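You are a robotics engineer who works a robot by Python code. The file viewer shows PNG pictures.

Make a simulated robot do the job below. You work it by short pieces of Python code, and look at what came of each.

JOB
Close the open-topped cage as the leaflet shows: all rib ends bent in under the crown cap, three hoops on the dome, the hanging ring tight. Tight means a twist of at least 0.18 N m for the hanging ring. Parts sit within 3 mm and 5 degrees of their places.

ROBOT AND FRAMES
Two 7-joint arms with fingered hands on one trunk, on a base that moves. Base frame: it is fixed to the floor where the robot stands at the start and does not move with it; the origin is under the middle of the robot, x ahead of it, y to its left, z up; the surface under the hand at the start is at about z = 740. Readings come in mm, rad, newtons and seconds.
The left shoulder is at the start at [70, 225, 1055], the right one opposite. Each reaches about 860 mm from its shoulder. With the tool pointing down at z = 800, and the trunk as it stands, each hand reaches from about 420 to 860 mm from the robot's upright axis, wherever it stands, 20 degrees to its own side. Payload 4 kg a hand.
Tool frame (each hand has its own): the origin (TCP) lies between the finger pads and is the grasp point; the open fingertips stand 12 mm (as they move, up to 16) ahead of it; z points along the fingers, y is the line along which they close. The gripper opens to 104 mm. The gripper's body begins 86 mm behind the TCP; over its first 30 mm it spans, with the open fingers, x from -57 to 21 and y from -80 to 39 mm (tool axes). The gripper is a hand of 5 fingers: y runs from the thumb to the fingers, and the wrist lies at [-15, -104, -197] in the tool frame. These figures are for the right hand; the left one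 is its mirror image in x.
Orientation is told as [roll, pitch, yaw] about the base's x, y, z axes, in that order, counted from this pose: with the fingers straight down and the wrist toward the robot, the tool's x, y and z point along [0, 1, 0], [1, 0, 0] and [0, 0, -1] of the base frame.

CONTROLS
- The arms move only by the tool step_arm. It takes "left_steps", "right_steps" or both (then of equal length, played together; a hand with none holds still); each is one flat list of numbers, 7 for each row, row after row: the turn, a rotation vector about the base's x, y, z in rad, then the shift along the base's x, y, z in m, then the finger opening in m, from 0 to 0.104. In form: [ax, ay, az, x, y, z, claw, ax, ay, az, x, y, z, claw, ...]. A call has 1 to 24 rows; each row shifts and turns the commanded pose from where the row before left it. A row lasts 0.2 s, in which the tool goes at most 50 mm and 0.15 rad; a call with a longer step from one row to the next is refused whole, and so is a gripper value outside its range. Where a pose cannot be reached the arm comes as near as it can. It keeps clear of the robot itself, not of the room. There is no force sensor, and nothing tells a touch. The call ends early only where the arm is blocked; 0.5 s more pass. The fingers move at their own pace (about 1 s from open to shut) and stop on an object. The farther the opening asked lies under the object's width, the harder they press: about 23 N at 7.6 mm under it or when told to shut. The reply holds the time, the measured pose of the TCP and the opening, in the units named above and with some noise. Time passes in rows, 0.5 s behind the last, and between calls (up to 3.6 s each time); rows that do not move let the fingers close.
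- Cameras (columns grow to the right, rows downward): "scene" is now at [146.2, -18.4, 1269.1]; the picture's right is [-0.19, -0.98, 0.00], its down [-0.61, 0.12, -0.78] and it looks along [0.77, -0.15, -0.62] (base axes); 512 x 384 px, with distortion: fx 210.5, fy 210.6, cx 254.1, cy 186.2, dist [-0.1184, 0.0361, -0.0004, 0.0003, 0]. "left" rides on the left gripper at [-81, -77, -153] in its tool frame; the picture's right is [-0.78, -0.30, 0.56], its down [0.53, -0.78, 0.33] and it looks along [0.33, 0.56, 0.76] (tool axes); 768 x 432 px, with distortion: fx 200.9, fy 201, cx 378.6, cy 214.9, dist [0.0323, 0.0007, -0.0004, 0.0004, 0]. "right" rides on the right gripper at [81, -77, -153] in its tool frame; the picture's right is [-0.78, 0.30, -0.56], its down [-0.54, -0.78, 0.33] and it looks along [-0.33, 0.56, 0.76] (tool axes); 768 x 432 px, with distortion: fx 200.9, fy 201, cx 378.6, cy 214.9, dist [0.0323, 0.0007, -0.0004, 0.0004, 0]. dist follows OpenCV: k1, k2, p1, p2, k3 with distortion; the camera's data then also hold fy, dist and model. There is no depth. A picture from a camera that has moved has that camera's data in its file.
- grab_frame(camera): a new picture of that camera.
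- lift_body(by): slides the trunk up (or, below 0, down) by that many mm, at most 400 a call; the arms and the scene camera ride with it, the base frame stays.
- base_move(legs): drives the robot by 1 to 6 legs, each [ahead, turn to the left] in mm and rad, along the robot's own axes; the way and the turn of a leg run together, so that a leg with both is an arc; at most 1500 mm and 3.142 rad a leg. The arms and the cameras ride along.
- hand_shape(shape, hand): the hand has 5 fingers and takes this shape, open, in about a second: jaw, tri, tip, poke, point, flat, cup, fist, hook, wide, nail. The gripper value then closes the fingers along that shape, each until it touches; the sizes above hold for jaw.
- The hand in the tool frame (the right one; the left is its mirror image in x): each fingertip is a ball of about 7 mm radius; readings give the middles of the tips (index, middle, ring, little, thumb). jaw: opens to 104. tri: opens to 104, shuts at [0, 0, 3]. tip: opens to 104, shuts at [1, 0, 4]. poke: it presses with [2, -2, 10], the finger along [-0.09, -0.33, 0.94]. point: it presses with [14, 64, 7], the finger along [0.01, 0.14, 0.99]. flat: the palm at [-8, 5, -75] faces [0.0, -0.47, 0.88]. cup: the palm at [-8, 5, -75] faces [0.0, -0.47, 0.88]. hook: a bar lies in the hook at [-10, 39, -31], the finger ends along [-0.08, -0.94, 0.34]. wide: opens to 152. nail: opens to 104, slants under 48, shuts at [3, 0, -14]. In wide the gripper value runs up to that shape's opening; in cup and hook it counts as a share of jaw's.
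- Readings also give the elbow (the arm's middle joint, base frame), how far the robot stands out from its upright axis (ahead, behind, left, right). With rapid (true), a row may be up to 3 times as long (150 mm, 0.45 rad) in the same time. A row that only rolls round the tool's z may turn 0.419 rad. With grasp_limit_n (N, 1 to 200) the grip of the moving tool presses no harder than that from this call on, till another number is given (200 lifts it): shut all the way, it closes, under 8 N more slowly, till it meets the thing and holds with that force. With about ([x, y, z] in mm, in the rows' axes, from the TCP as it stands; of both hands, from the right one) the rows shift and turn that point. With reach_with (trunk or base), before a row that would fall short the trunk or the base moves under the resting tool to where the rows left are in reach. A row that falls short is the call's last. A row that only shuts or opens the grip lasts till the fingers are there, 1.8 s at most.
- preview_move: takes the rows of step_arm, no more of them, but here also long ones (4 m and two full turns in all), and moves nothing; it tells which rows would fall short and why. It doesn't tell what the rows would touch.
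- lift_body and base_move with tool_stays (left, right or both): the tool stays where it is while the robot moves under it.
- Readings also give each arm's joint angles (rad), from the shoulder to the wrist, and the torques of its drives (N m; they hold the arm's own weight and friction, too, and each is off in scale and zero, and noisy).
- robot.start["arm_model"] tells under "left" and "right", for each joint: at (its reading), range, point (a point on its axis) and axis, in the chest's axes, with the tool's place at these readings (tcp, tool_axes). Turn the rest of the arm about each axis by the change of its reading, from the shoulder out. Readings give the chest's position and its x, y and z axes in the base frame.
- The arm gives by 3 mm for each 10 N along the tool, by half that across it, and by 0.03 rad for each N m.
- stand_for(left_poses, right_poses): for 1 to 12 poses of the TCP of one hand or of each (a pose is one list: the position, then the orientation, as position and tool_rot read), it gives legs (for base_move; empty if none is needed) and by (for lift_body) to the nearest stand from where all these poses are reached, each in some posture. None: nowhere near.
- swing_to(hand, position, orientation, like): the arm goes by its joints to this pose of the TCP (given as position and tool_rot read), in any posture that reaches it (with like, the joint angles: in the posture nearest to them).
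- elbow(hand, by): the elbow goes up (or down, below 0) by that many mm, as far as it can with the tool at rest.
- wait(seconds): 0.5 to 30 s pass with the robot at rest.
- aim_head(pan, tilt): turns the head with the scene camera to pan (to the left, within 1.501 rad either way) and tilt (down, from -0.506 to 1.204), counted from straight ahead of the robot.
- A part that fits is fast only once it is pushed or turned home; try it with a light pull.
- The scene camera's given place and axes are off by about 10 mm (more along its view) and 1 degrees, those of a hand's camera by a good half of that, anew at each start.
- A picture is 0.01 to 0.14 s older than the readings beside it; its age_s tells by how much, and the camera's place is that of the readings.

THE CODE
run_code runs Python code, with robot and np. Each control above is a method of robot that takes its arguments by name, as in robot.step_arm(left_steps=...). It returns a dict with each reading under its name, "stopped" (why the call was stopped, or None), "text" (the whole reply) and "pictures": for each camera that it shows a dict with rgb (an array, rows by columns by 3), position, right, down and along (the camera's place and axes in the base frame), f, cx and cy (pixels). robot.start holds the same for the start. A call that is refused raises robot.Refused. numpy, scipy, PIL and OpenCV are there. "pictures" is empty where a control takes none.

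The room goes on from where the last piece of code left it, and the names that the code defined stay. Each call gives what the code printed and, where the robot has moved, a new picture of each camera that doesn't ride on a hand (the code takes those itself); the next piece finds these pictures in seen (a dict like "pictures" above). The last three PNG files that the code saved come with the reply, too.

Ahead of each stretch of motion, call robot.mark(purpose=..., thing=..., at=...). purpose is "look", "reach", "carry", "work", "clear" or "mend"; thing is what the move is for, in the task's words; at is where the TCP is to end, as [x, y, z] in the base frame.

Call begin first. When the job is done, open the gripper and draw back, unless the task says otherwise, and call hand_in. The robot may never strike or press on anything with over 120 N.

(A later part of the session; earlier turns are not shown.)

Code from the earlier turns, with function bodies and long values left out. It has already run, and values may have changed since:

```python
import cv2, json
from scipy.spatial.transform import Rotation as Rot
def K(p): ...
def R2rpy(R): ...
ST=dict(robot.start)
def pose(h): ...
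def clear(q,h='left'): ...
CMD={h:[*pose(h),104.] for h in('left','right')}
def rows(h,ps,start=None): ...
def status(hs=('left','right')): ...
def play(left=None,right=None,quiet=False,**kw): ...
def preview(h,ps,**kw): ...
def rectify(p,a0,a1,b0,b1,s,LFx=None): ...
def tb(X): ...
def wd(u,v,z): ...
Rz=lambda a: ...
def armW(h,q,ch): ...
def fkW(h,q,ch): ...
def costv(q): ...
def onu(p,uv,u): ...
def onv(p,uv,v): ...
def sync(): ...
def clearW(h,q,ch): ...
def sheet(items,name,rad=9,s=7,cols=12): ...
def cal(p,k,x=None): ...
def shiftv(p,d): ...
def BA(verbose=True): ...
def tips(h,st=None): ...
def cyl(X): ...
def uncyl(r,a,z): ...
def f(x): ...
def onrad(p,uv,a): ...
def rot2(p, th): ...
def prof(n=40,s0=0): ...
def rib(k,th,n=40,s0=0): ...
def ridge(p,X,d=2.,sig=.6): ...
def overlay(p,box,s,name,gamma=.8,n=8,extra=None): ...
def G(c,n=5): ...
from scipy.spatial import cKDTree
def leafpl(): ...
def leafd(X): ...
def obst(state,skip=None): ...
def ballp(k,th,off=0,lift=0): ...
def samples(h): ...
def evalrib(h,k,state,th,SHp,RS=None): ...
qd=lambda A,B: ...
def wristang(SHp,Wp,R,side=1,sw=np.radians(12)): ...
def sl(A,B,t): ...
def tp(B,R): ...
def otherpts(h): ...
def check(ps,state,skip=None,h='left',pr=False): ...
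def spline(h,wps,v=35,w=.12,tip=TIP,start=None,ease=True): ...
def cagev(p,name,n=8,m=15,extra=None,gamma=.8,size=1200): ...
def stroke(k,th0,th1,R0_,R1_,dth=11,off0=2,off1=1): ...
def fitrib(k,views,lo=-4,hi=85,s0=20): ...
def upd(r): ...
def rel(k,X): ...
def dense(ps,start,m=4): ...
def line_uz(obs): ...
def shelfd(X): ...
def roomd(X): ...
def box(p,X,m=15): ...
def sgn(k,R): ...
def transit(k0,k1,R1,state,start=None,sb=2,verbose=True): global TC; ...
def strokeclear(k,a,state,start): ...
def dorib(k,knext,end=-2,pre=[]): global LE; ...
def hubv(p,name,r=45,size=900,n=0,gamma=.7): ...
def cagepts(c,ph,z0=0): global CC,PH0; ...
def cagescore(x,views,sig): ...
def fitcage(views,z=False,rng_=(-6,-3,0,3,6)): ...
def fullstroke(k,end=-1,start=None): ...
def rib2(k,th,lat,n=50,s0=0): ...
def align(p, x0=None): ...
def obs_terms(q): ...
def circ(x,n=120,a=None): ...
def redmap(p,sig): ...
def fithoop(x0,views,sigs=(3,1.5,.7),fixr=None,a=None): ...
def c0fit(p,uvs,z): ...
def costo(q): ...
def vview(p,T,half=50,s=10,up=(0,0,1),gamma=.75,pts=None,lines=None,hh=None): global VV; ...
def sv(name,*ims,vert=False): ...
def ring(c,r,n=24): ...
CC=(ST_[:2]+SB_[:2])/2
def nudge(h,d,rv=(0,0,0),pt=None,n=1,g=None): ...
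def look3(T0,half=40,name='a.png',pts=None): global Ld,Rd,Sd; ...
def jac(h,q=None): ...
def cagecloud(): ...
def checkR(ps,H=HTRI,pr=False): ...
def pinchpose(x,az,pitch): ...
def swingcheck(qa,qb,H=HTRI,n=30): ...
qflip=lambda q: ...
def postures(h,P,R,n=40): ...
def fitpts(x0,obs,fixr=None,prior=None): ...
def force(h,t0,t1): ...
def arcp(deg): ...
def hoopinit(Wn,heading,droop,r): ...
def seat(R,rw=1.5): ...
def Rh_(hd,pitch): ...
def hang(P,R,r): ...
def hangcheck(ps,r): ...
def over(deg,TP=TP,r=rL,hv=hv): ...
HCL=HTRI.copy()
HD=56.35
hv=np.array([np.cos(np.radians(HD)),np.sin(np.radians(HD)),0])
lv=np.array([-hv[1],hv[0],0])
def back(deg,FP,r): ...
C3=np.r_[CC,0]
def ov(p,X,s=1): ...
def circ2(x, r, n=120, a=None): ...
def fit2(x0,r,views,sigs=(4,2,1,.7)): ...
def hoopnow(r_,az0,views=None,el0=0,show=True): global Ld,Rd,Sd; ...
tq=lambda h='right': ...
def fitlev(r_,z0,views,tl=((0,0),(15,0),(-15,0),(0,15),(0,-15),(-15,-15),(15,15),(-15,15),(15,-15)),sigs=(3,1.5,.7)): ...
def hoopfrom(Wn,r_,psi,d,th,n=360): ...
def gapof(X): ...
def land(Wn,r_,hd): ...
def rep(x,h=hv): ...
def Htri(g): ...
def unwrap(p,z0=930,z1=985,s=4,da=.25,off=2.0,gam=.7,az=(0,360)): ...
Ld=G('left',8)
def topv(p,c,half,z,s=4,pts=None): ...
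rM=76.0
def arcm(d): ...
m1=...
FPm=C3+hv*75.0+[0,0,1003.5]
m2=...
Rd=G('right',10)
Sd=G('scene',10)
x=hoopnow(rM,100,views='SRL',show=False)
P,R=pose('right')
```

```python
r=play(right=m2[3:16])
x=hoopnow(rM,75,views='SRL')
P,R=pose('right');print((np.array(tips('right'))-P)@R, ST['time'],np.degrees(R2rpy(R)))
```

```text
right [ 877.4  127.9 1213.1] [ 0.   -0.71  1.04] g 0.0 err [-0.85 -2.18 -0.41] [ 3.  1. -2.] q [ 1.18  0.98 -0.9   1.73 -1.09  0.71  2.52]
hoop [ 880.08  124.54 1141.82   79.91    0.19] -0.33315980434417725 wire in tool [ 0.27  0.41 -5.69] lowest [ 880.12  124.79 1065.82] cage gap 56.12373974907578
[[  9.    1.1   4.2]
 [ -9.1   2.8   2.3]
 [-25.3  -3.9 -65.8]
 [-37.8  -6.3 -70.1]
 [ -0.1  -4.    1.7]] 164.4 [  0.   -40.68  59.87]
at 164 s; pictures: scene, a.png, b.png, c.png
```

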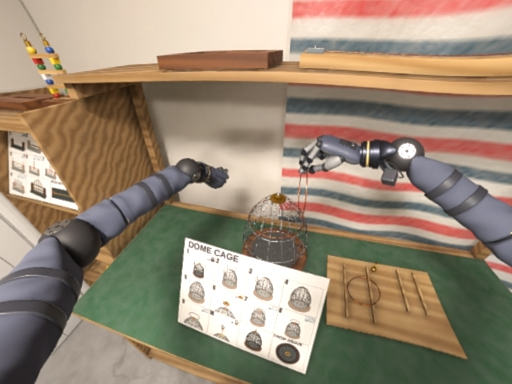

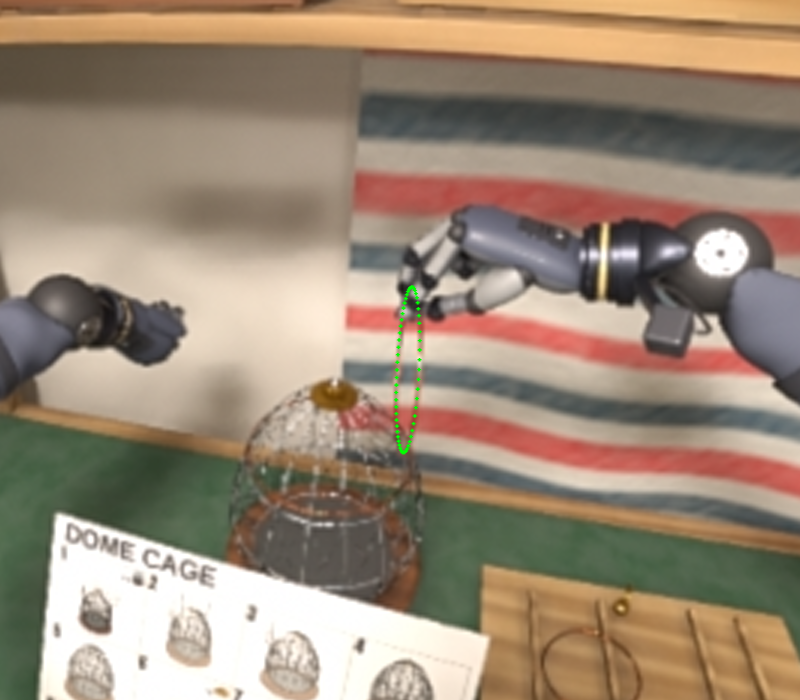

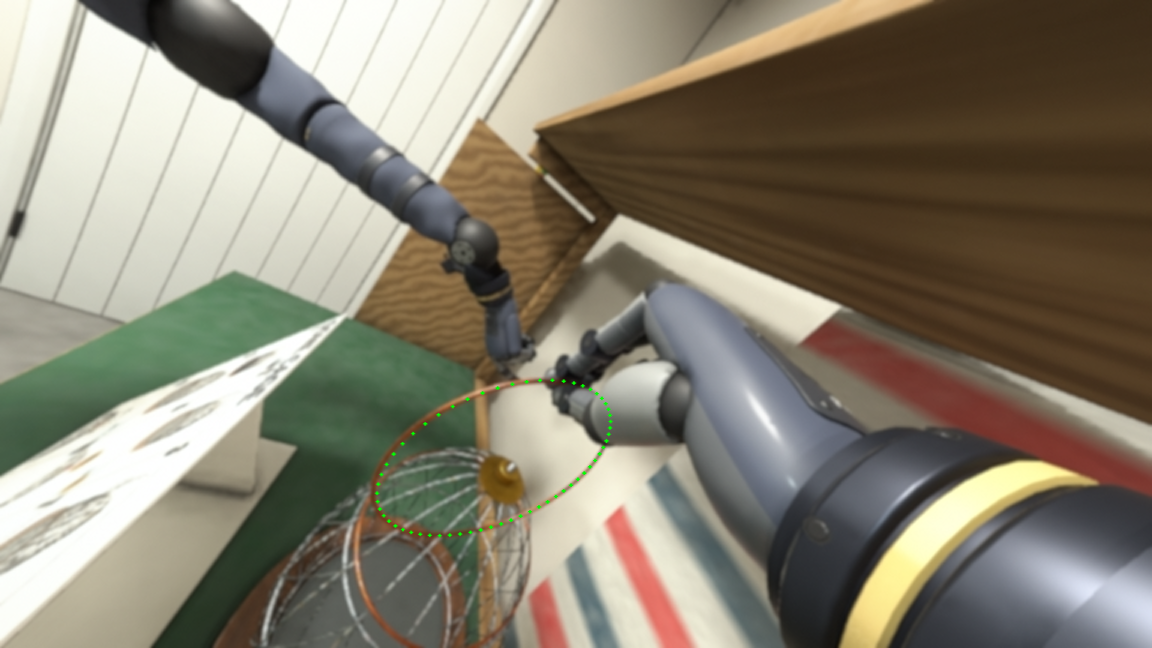

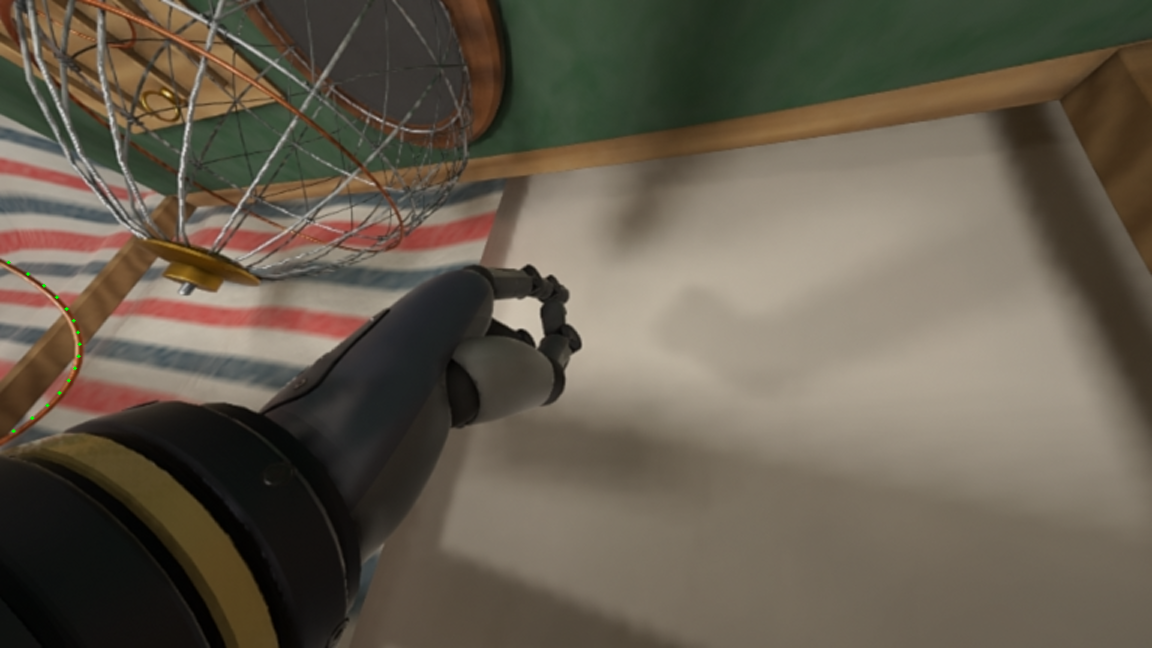

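```python
WPm=np.array([0,0,-5.5]);WP=WPm
R40=Rh_(39,45)
m2b=spline('right',[(C3-hv*45+lv*57+[0,0,1223],Rh_(53,43),0),(C3+lv*56+hv*8+[0,0,1224],Rh_(45,45),0),(C3+hv*58+lv*24+[0,0,1200],R40,0),(back(88,FPm,rM)+[0,0,5],R40,0),(back(76,FPm,rM),R40,0),(back(62,FPm,rM),R40,0),(back(50,FPm,rM),Rh_(41,46),0)],tip=WPm,v=28)
checkR(m2b,HCL);print(hangcheck(m2b,rM))
r=play(right=m2b)
x=hoopnow(rM,58,views='SRL',el0=35)
P,R=pose('right');print(np.degrees(R2rpy(R)))
def rep2(x,h=hv):
    az,el=np.radians(x[3:5]);n=np.array([np.cos(az)*np.cos(el),np.sin(az)*np.cos(el),np.sin(el)]);l=np.array([-h[1],h[0],0]);e=np.r_[x[:2]-CC,0]
    print('e_h %.1f e_l %.1f z %.1f n.l %.1f deg'%(e@h,e@l,x[2],np.degrees(np.arcsin(n@l))))
rep2(x)
```

```text
cage 37.2 (row 12) room 66 (row 0 part 26) arm 65 other 103 ikerr 0.0 q6 0.59 n=13 end q [ 1.76  0.83 -2.08  1.66 -1.29 -0.26  2.97]
[[ 52.  39.  27.  19.  21.  23.  15.   4.   4.   5.   5.   6.   1.]
 [136. 140. 144. 151. 160. 170. 177. 181. 175. 168. 161. 156. 154.]]
right [ 961.2  157.6 1117.4] [ 0.   -0.8   0.72] g 0.0 err [-0.45  0.56  1.28] [-0.  4.  4.] q [ 1.53  0.89 -1.73  1.66 -1.01 -0.08  2.54]
hoop [ 987.71  189.84 1064.07   63.38   39.02] -0.29747894406318665 wire in tool [-0.66 -1.16 -8.47] lowest [1009.14  232.62 1005.02] cage gap 1.3630383675395903
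[  0.17 -45.84  41.08]
e_h 22.9 e_l -4.6 z 1064.1 n.l 5.5 deg
at 168 s; pictures: scene, a.png, b.png, c.png
```

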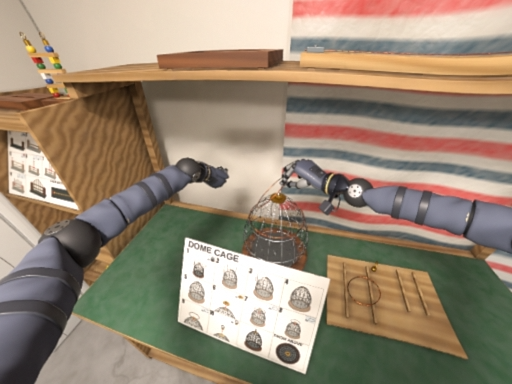

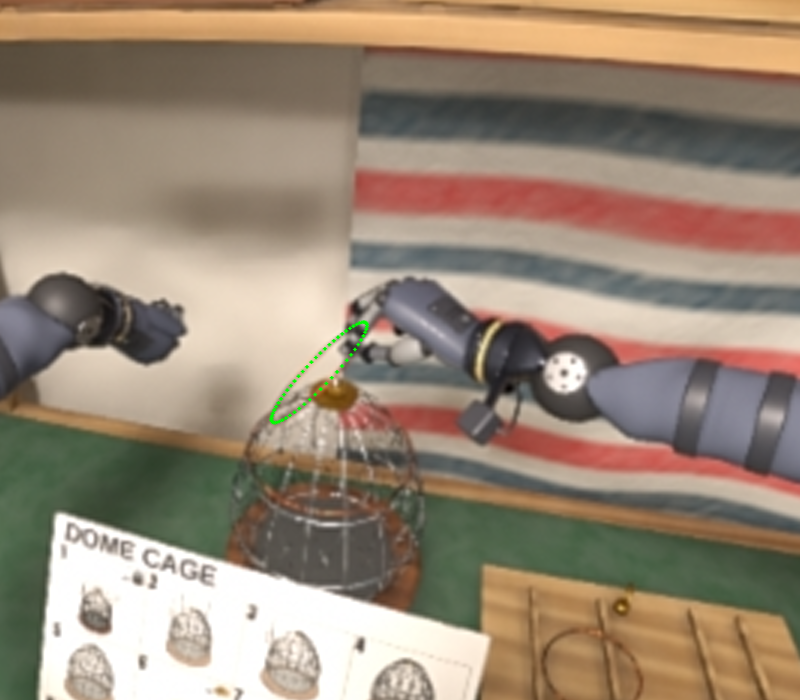

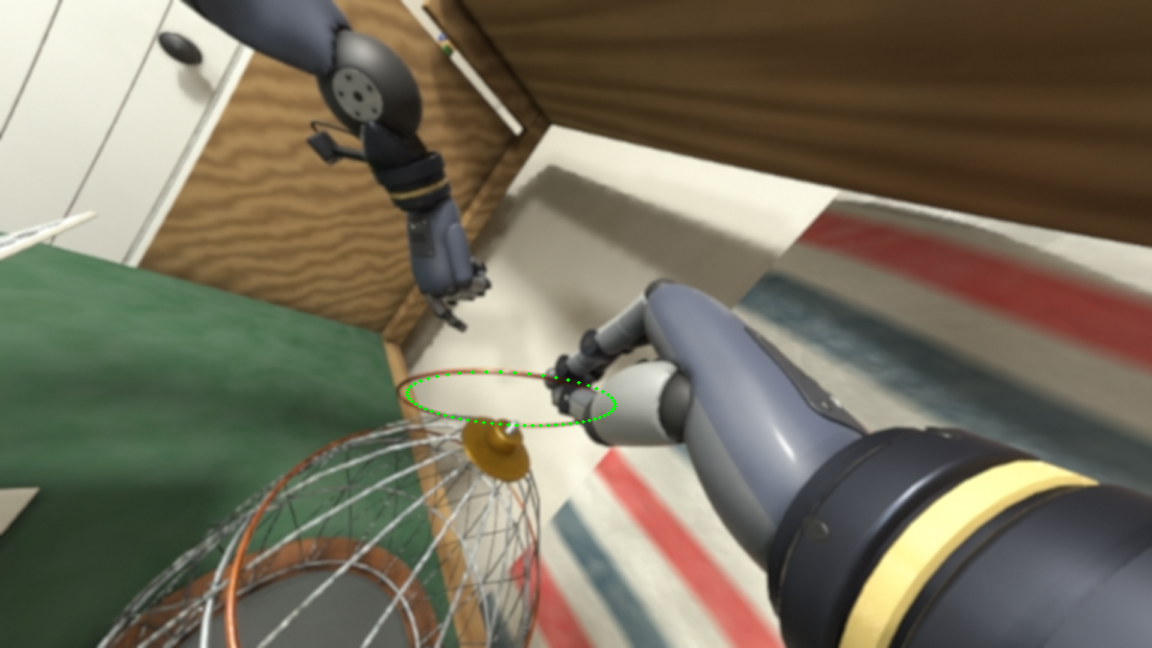

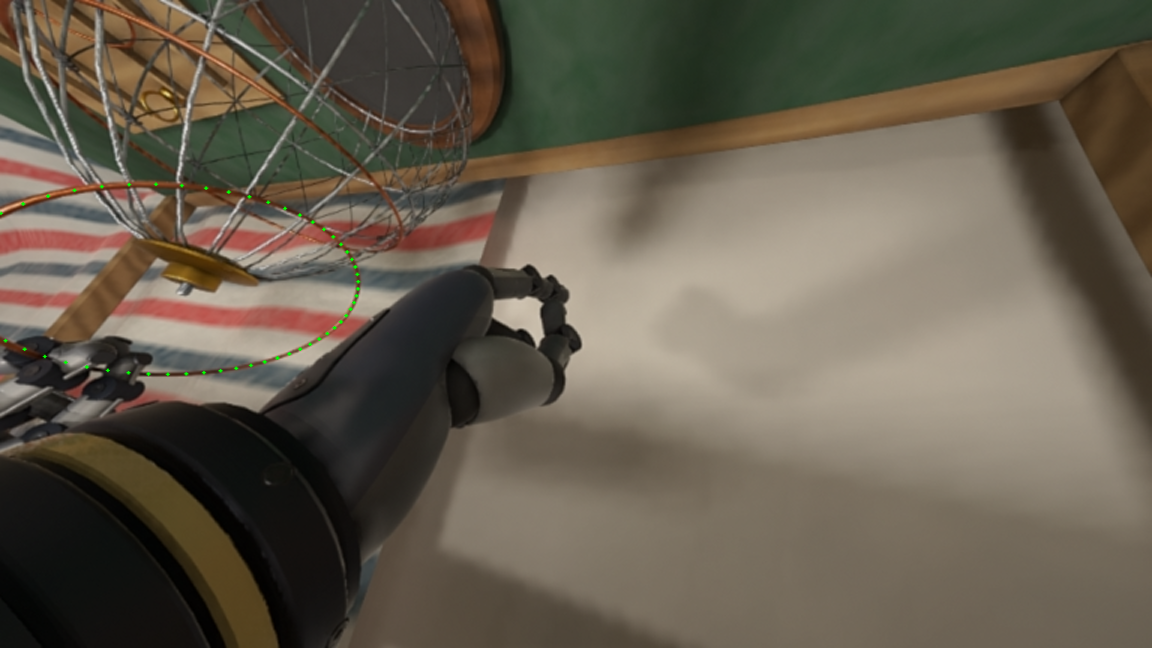

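```python
def tang(x,r_,P,R):
    az,el=np.radians(x[3:5]);n=np.array([np.cos(az)*np.cos(el),np.sin(az)*np.cos(el),np.sin(el)]);u=P+R@WP-x[:3];u-=n*(u@n);u/=np.linalg.norm(u);t=np.cross(u,n);t*=np.sign(t@lv)
    return t,R.T@t
P,R=pose('right');t,tt=tang(x,rM,P,R);print(t@np.array([hv,lv,[0,0,1]]).T,tt,(P+R@WP-C3)@np.array([hv,lv,[0,0,1]]).T)
def Rw(tt,pitch,hd=HD):
    # tool orientation whose wire direction tt lies along the horizontal left axis
    ax=np.cross(tt,[1,0,0]);an=np.arcsin(np.linalg.norm(ax));Q=Rot.from_rotvec(ax/np.linalg.norm(ax)*an).as_matrix()
    return Rh_(hd,pitch)@Q
for pt in(45,60,75,85):print(pt,np.degrees(R2rpy(Rw(tt,pt))),Rw(tt,pt)@tt@lv)
m3=spline('right',[(back(40,FPm,rM),Rw(tt,55),0),(back(28,FPm,rM),Rw(tt,68),0),(back(17,FPm,rM),Rw(tt,80),0),(back(12,FPm,rM),Rw(tt,84),0)],tip=WPm,v=24,w=.1)
checkR(m3,HCL,pr=True);print(preview('right',m3))
```

```text
[-0.03  0.99 -0.11] [ 0.95 -0.28 -0.13] [ -22.48    0.66 1121.23]
45 [  8.9  -43.7   33.24] 0.9999999999999998
60 [ 19.67 -57.08  24.87] 1.0
75 [ 41.36 -68.56   5.43] 0.9999999999999998
85 [ 68.94 -73.07 -20.68] 0.9999999999999997
[[ 34.6   2.  141.6  27.  167.7 175.2   0.    1.3   0.9  -1.4   1.7  -1.1  -0.    2.5]
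 [ 33.6   2.  130.   27.  148.1 181.5   0.    1.    0.9  -1.1   1.7  -1.1   0.1   2.4]
 [ 32.2   2.  112.3  27.  125.9 187.9   0.    0.7   0.8  -0.8   1.6  -1.    0.2   2.2]
 [ 30.    2.   91.4  27.  105.2 194.4   0.    0.5   0.7  -0.5   1.6  -0.9   0.3   2. ]
 [ 26.    2.   71.4  27.   89.3 200.4   0.    0.4   0.5  -0.3   1.6  -0.9   0.4   1.8]
 [ 23.5   2.   54.1  27.   78.5 205.7   0.    0.4   0.4  -0.2   1.5  -0.8   0.5   1.7]
 [ 17.6   2.   40.7  27.   73.1 211.    0.    0.3   0.3  -0.1   1.4  -0.7   0.6   1.5]
 [ 12.7   1.   35.4  27.   72.9 215.2   0.    0.3   0.3  -0.1   1.4  -0.7   0.7   1.5]
 [  9.8   1.   34.8  27.   73.5 217.2   0.    0.3   0.2  -0.1   1.3  -0.7   0.8   1.4]]
cage 9.8 (row 8) room 35 (row 8 part 27) arm 73 other 175 ikerr 0.0 q6 0.78 n=9 end q [ 0.32  0.23 -0.06  1.33 -0.68  0.78  1.43]
every row is in reach
right fingertips at the last pose, as now bent (base frame): [[930.0, 125.0, 1038.0], [942.0, 112.0, 1035.0], [907.0, 51.0, 1033.0], [912.0, 40.0, 1028.0], [934.0, 118.0, 1031.0]]
at 168 s; pictures: scene
```

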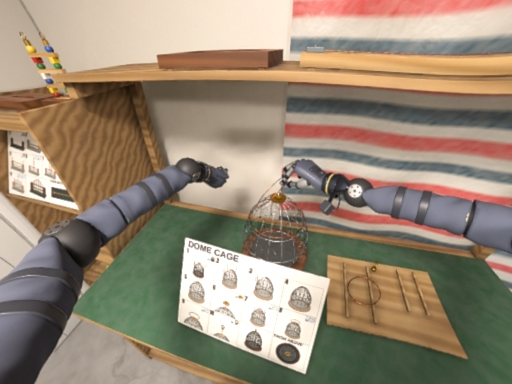

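```python
r=play(right=m3)
def meas(r_,z0,tl=((0,0),(-9,6),(-15,-3),(0,15),(-18,12)),n=6,half=110):
    global Sd,Rd,Ld
    Sd=G('scene',n);Rd=G('right',n);Ld=G('left',n)
    x=fitlev(r_,z0,[Sd,Rd,Ld],tl=tl);rep(x);X=circ(x,60);P,R=pose('right');Xf=circ(x,720);i=np.linalg.norm(Xf-(P+R@WP),axis=1).argmin()
    print('wire in tool',R.T@(Xf[i]-P),'pinch',(P+R@WP-C3)@np.array([hv,lv,[0,0,1]]).T)
    sv('a.png',vview(Sd,[*CC,1000],half,450/half,pts=X),vview(Rd,[*CC,1000],half*1.2,450/half/1.2,pts=X))
    sv('b.png',vview(Ld,[*CC,1005],half,650/half,hh=half*.75,pts=X))
    return x
x=meas(rM,1019)
```

```text
right [ 933.9  117.5 1032.4] [ 1.15 -1.27 -0.31] g 0.0 err [-0.09  1.37 -2.03] [ 1.  5. -2.] q [ 0.32  0.21 -0.04  1.32 -0.71  0.79  1.45]
fit [ 971.6   169.85 1017.67   76.    -16.59   13.  ] score [np.float64(-0.326), np.float64(-0.326), np.float64(-0.326), np.float64(-0.325)] off [ 0.36 -3.49] tilt 12.1 deg high [  76.88 -126.18 1033.57] low [  71.83   50.06 1001.77]
e_h -2.7 e_l -2.2 z 1017.7 pitch(far down) 12.0 roll(left up) 0.9
wire in tool [-0.64  0.12 -9.85] pinch [ -72.59    0.84 1033.08]
at 171 s; pictures: scene, a.png, b.png
```

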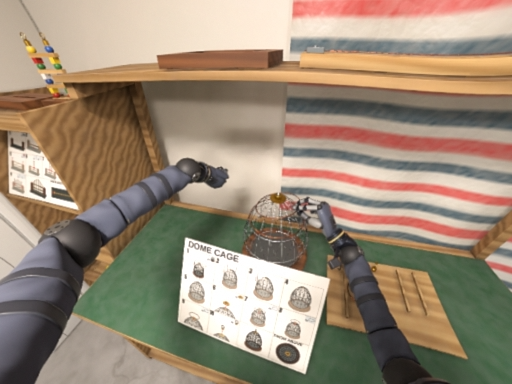

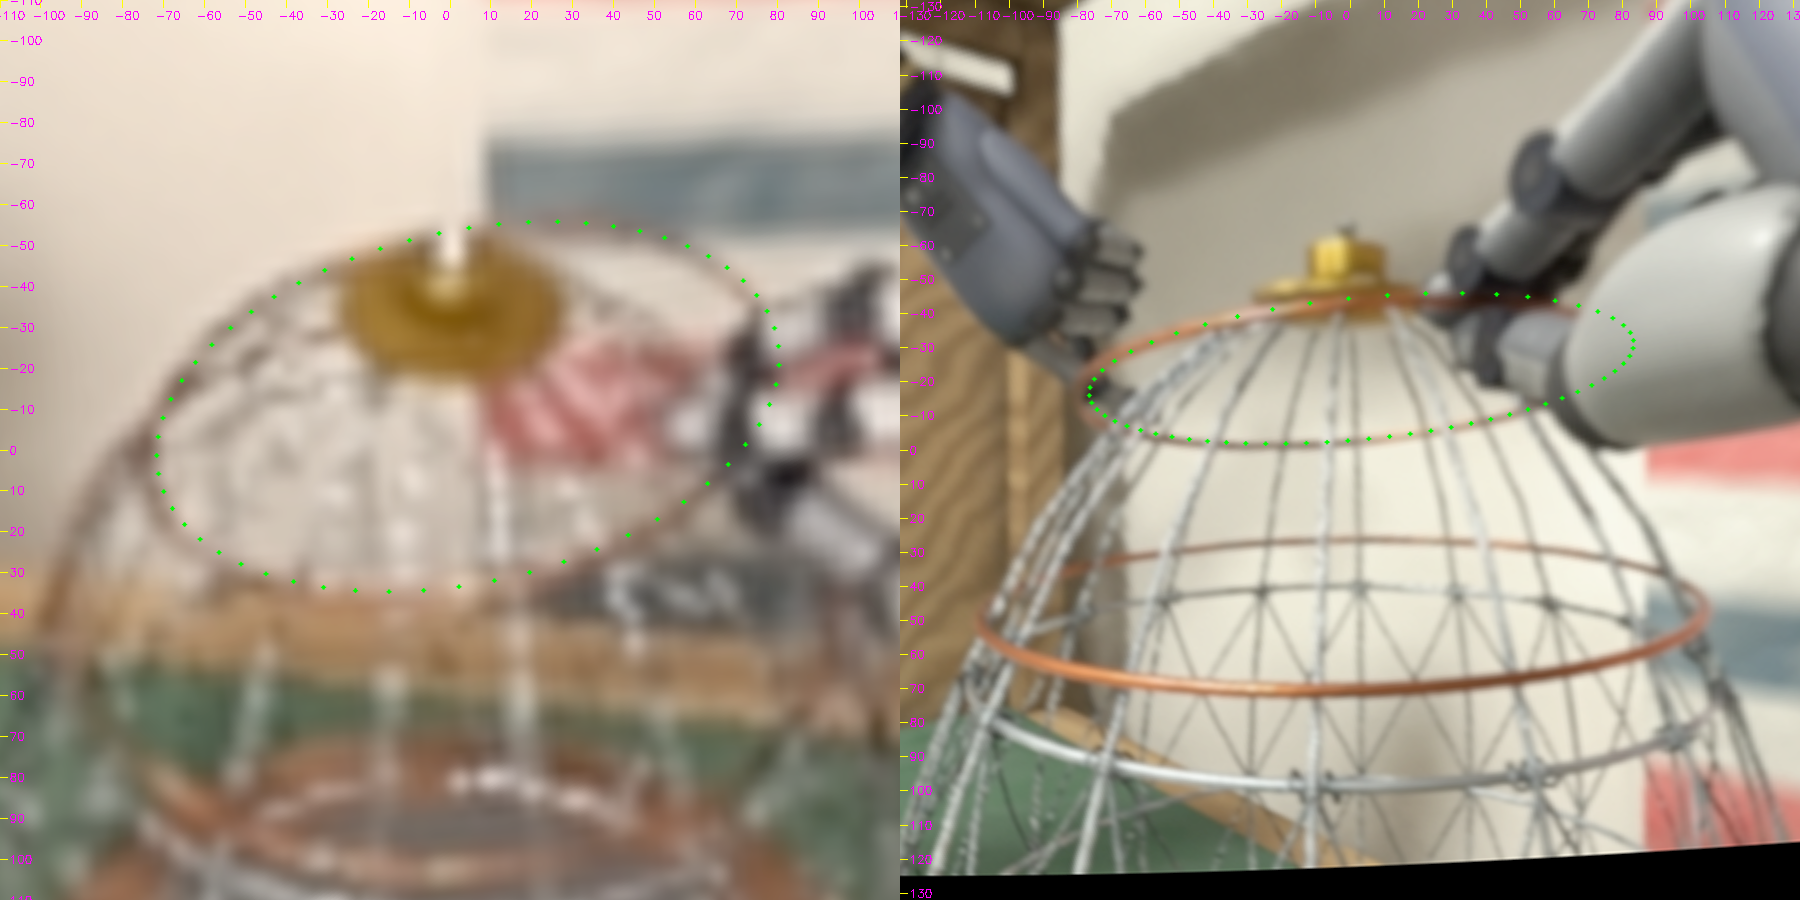

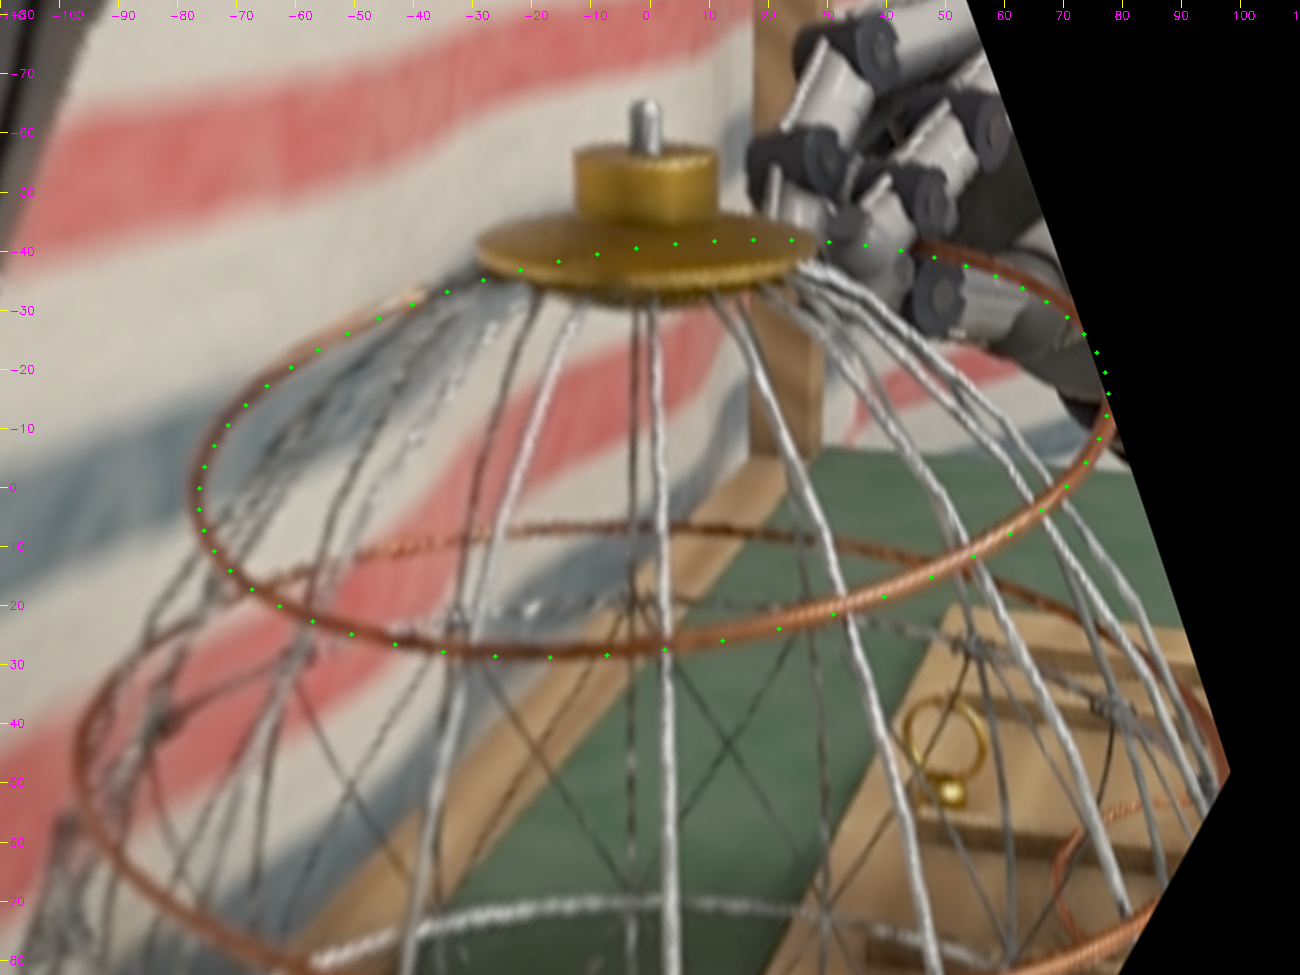

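```python
P,R,g=CMD['right'];Pm,_=pose('right');B_=np.array([hv,lv,[0,0,1]])
dW=R@np.array([0,-20.7,2.0]);print('wire shift by opening',B_@dW)
tot=hv*(-1.9)+lv*1.3+np.array([0,0,-32.0]);hand=tot-dW;print('hand',B_@hand)
d1=hv*(-1.2)+lv*0.8+np.array([0,0,-11.0]);d2=hand-d1;print(B_@d2)
ps=[(P+d1*.6,R,0),(P+d1,R,0),(P+d1,R,0)]+[(P+d1+d2*f,R,g_) for f,g_ in((.3,8),(.48,16),(.66,24),(.83,32),(1,40))]
checkR(ps[:3],HCL)
for p_ in ps[3:]: checkR([p_],Htri(p_[2]))
```

```text
wire shift by opening [  0.27   5.62 -20.02]
hand [ -2.17  -4.32 -11.98]
[-0.97 -5.12 -0.98]
cage 2.9 (row 1) room 35 (row 0 part 27) arm 72 other 217 ikerr 0.0 q6 0.83 n=3 end q [ 0.31  0.21 -0.03  1.29 -0.7   0.83  1.42]
cage 3.8 (row 0) room 36 (row 0 part 27) arm 72 other 218 ikerr 0.0 q6 0.83 n=1 end q [ 0.32  0.21 -0.03  1.28 -0.7   0.83  1.42]
cage 3.5 (row 0) room 37 (row 0 part 27) arm 72 other 218 ikerr 0.0 q6 0.83 n=1 end q [ 0.32  0.21 -0.03  1.28 -0.7   0.83  1.42]
cage 3.6 (row 0) room 38 (row 0 part 27) arm 73 other 217 ikerr 0.0 q6 0.83 n=1 end q [ 0.32  0.21 -0.02  1.28 -0.7   0.83  1.42]
cage 4.0 (row 0) room 39 (row 0 part 27) arm 73 other 217 ikerr 0.0 q6 0.84 n=1 end q [ 0.33  0.21 -0.02  1.27 -0.7   0.84  1.42]
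cage 4.6 (row 0) room 40 (row 0 part 27) arm 73 other 217 ikerr 0.0 q6 0.84 n=1 end q [ 0.33  0.21 -0.02  1.27 -0.7   0.84  1.42]
at 171 s; pictures: none, as the robot has not moved
```

```python
t_a=tq().copy()
r=play(right=ps)
print(force('right',t_a,tq()));P,R=pose('right');T_=np.array(tips('right'));print((T_-P)@R,cyl(T_[4]))
x=meas(rM,1001)
sv('c.png',np.vstack([unwrap(p,940,1025,s=4,da=.2) for p in(Ld,Rd)]))
```

```text
right [ 936.3  112.2 1022.8] [ 1.14 -1.27 -0.3 ] g 40.7 err [-0.09  0.27  0.35] [-1.  4.  1.] q [ 0.33  0.21 -0.03  1.27 -0.7   0.83  1.42]
[ 1.33 -0.5   0.56]
[[  8.9  26.8   4.3]
 [ -9.   27.3   2.9]
 [-24.9  -6.9 -55.3]
 [-36.1  -8.7 -62. ]
 [ -0.1 -28.5   2.8]] [  70.01 -126.05  995.23]
fit [972.49 171.46 998.59  76.    -2.98   1.03] score [np.float64(-0.374), np.float64(-0.374), np.float64(-0.374), np.float64(-0.374)] off [ 1.25 -1.88] tilt 1.8 deg high [  77.35 -107.67 1000.99] low [ 74.61  69.62 996.19]
e_h -0.9 e_l -2.1 z 998.6 pitch(far down) 1.7 roll(left up) -0.5
wire in tool [ -6.45 -21.58  -3.77] pinch [ -75.67   -4.11 1023.49]
at 173 s; pictures: scene, a.png, b.png, c.png
```

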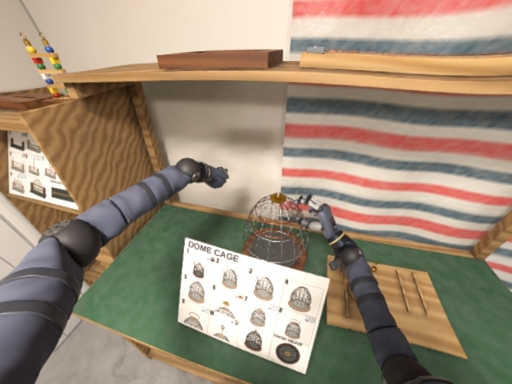

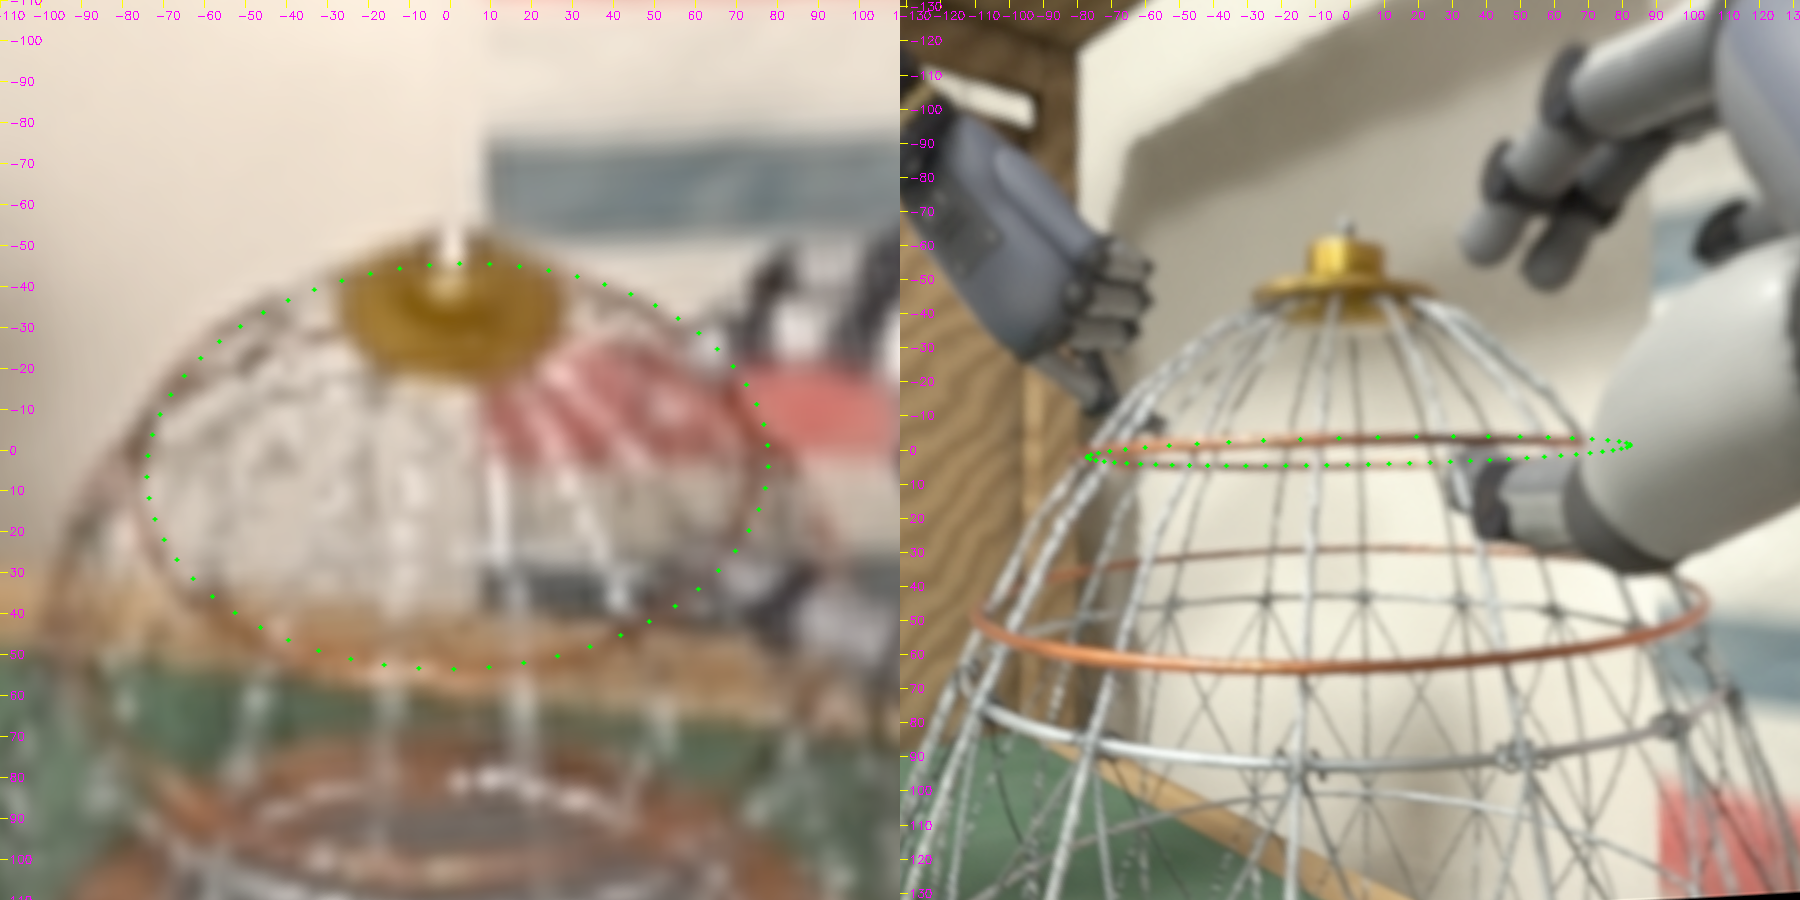

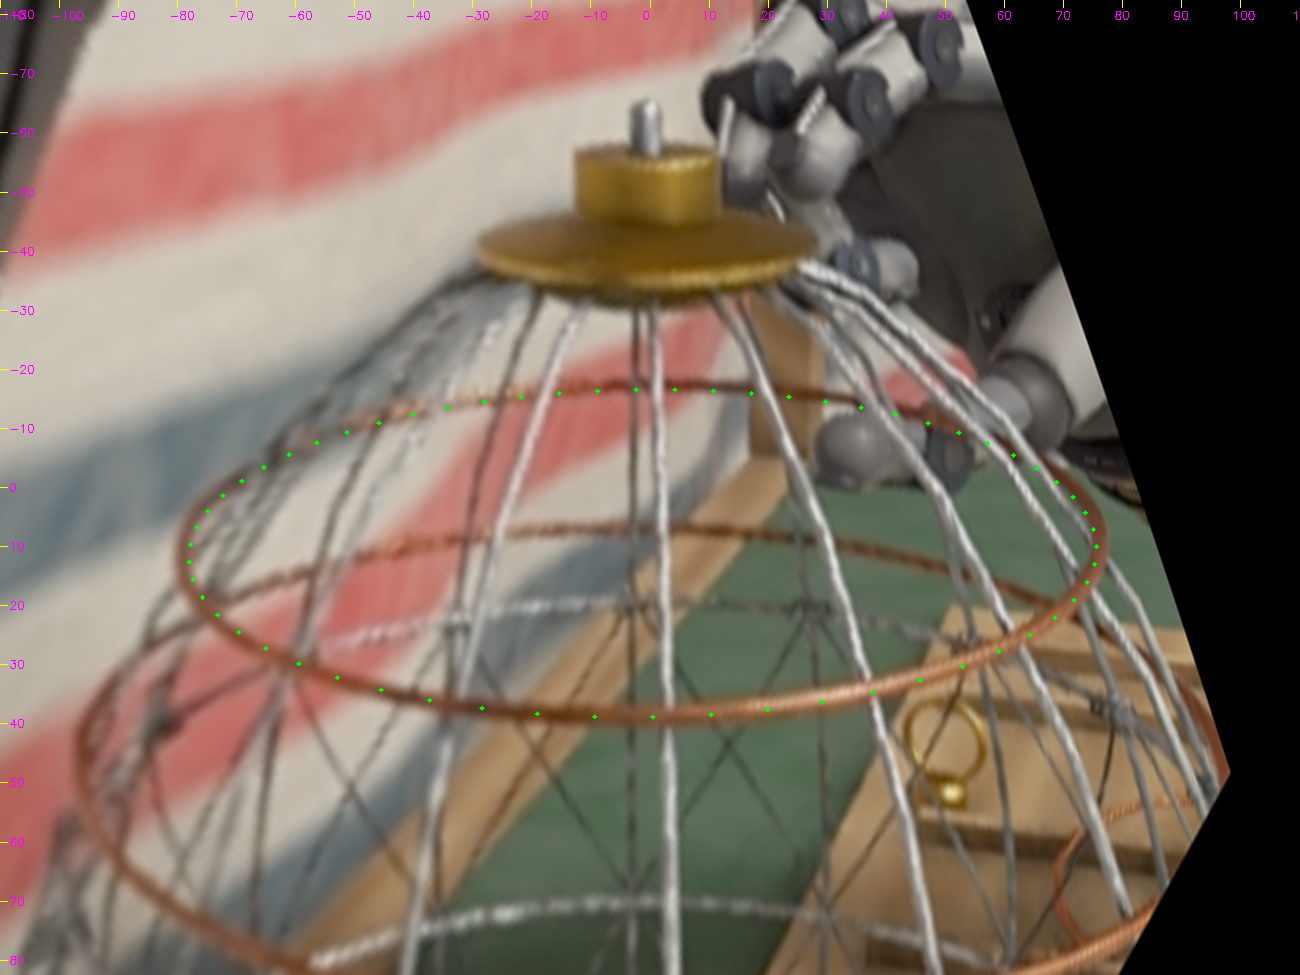

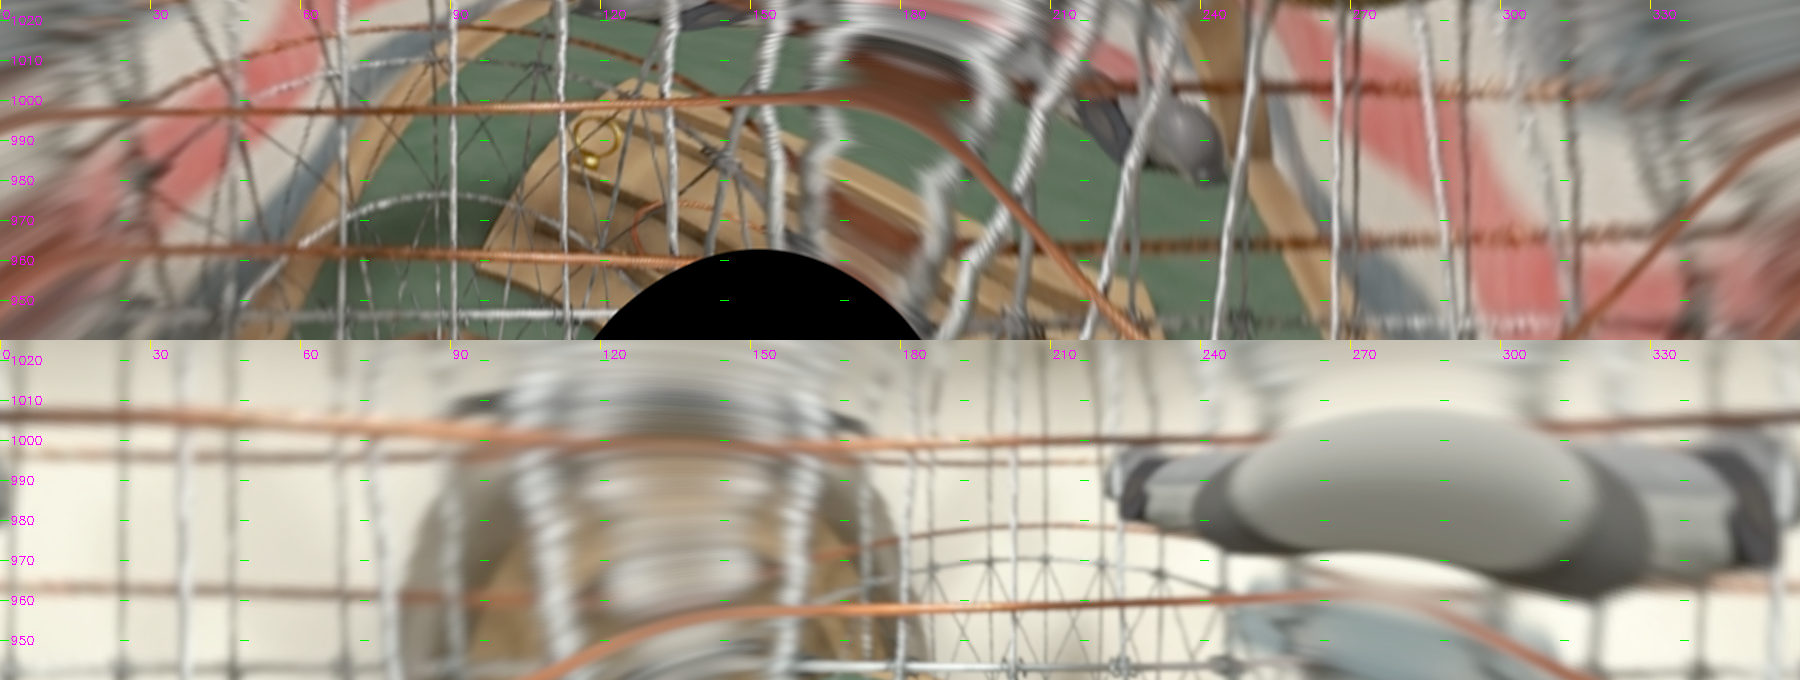

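```python
P,R,g=CMD['right'];zt=R[:,2].copy();print(B_@zt);zt[2]=0;zt/=np.linalg.norm(zt);out=-(zt+hv)/np.linalg.norm(zt+hv)
ps=[(P-lv*1.2,R,50),(P-lv*1.2+out*3+[0,0,-1],R,50),(P-lv*1.2+out*14+[0,0,-2],R,50),(P-lv*3+out*36+[0,0,0],R,50),(P-lv*12+out*62+[0,0,8],sl(R,Rh_(56,60),.25),56)]
TH=cKDTree(np.vstack([circ([*CC,963,97.3,0,0],360),circ([*CC,1001,76,0,0],360)]))
for p_ in ps:
    H=Htri(p_[2]);X=p_[0]+H[:,:3]@p_[1].T;d=TH.query(X)[0]-H[:,3]-1.5;print(d.min().round(1),d.argmin(),d[[2,17,18,19]].round(1),end=' ');checkR([p_],H)
```

```text
[ 0.98 -0.13 -0.12]
2.8 2 [ 2.8  7.5 12.  16.3] cage 3.7 (row 0) room 41 (row 0 part 27) arm 73 other 216 ikerr 0.0 q6 0.84 n=1 end q [ 0.33  0.21 -0.03  1.26 -0.7   0.84  1.42]
2.6 2 [ 2.6 10.5 12.5 18.3] cage 4.9 (row 0) room 41 (row 0 part 27) arm 76 other 219 ikerr 0.0 q6 0.84 n=1 end q [ 0.33  0.21 -0.02  1.27 -0.69  0.84  1.42]
5.8 2 [ 5.8 14.7 19.  27.8] cage 5.0 (row 0) room 40 (row 0 part 27) arm 84 other 230 ikerr 0.0 q6 0.85 n=1 end q [ 0.31  0.23 -0.01  1.28 -0.69  0.85  1.43]
20.7 2 [20.7 28.7 38.4 49. ] cage 20.1 (row 0) room 45 (row 0 part 27) arm 101 other 252 ikerr 0.0 q6 0.86 n=1 end q [ 0.27  0.27  0.01  1.32 -0.67  0.86  1.45]
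42.4 2 [42.4 57.7 69.9 81.6] cage 47.2 (row 0) room 75 (row 0 part 27) arm 135 other 274 ikerr 0.0 q6 0.89 n=1 end q [ 0.28  0.4  -0.02  1.35 -0.71  0.89  1.53]
at 173 s; pictures: none, as the robot has not moved
```

```python
robot.mark(purpose='clear',thing='medium hoop',at=ps[-1][0].tolist())
r=play(right=ps)
x=meas(rM,1000,tl=((0,0),(-3,1)));xMs=x
sv('c.png',np.vstack([unwrap(p,940,1025,s=4,da=.2) for p in(Ld,Rd)]))
```

```text
right [ 907.3   56.3 1030.1] [ 0.75 -1.27  0.12] g 55.4 err [-1.52  0.35 -0.35] [ 2.  5. -2.] q [ 0.28  0.41 -0.03  1.35 -0.69  0.87  1.53]
fit [972.25 167.45 998.37  76.    -4.23   1.69] score [np.float64(-0.42), np.float64(-0.42)] off [ 1.01 -5.89] tilt 2.6 deg high [  81.07 -109.78 1001.84] low [ 70.9   65.46 994.91]
e_h -4.3 e_l -4.1 z 998.4 pitch(far down) 2.6 roll(left up) -0.5
wire in tool [  4.46 -17.5   57.13] pinch [-138.21  -11.15 1031.3 ]
at 175 s; pictures: scene, a.png, b.png, c.png
```

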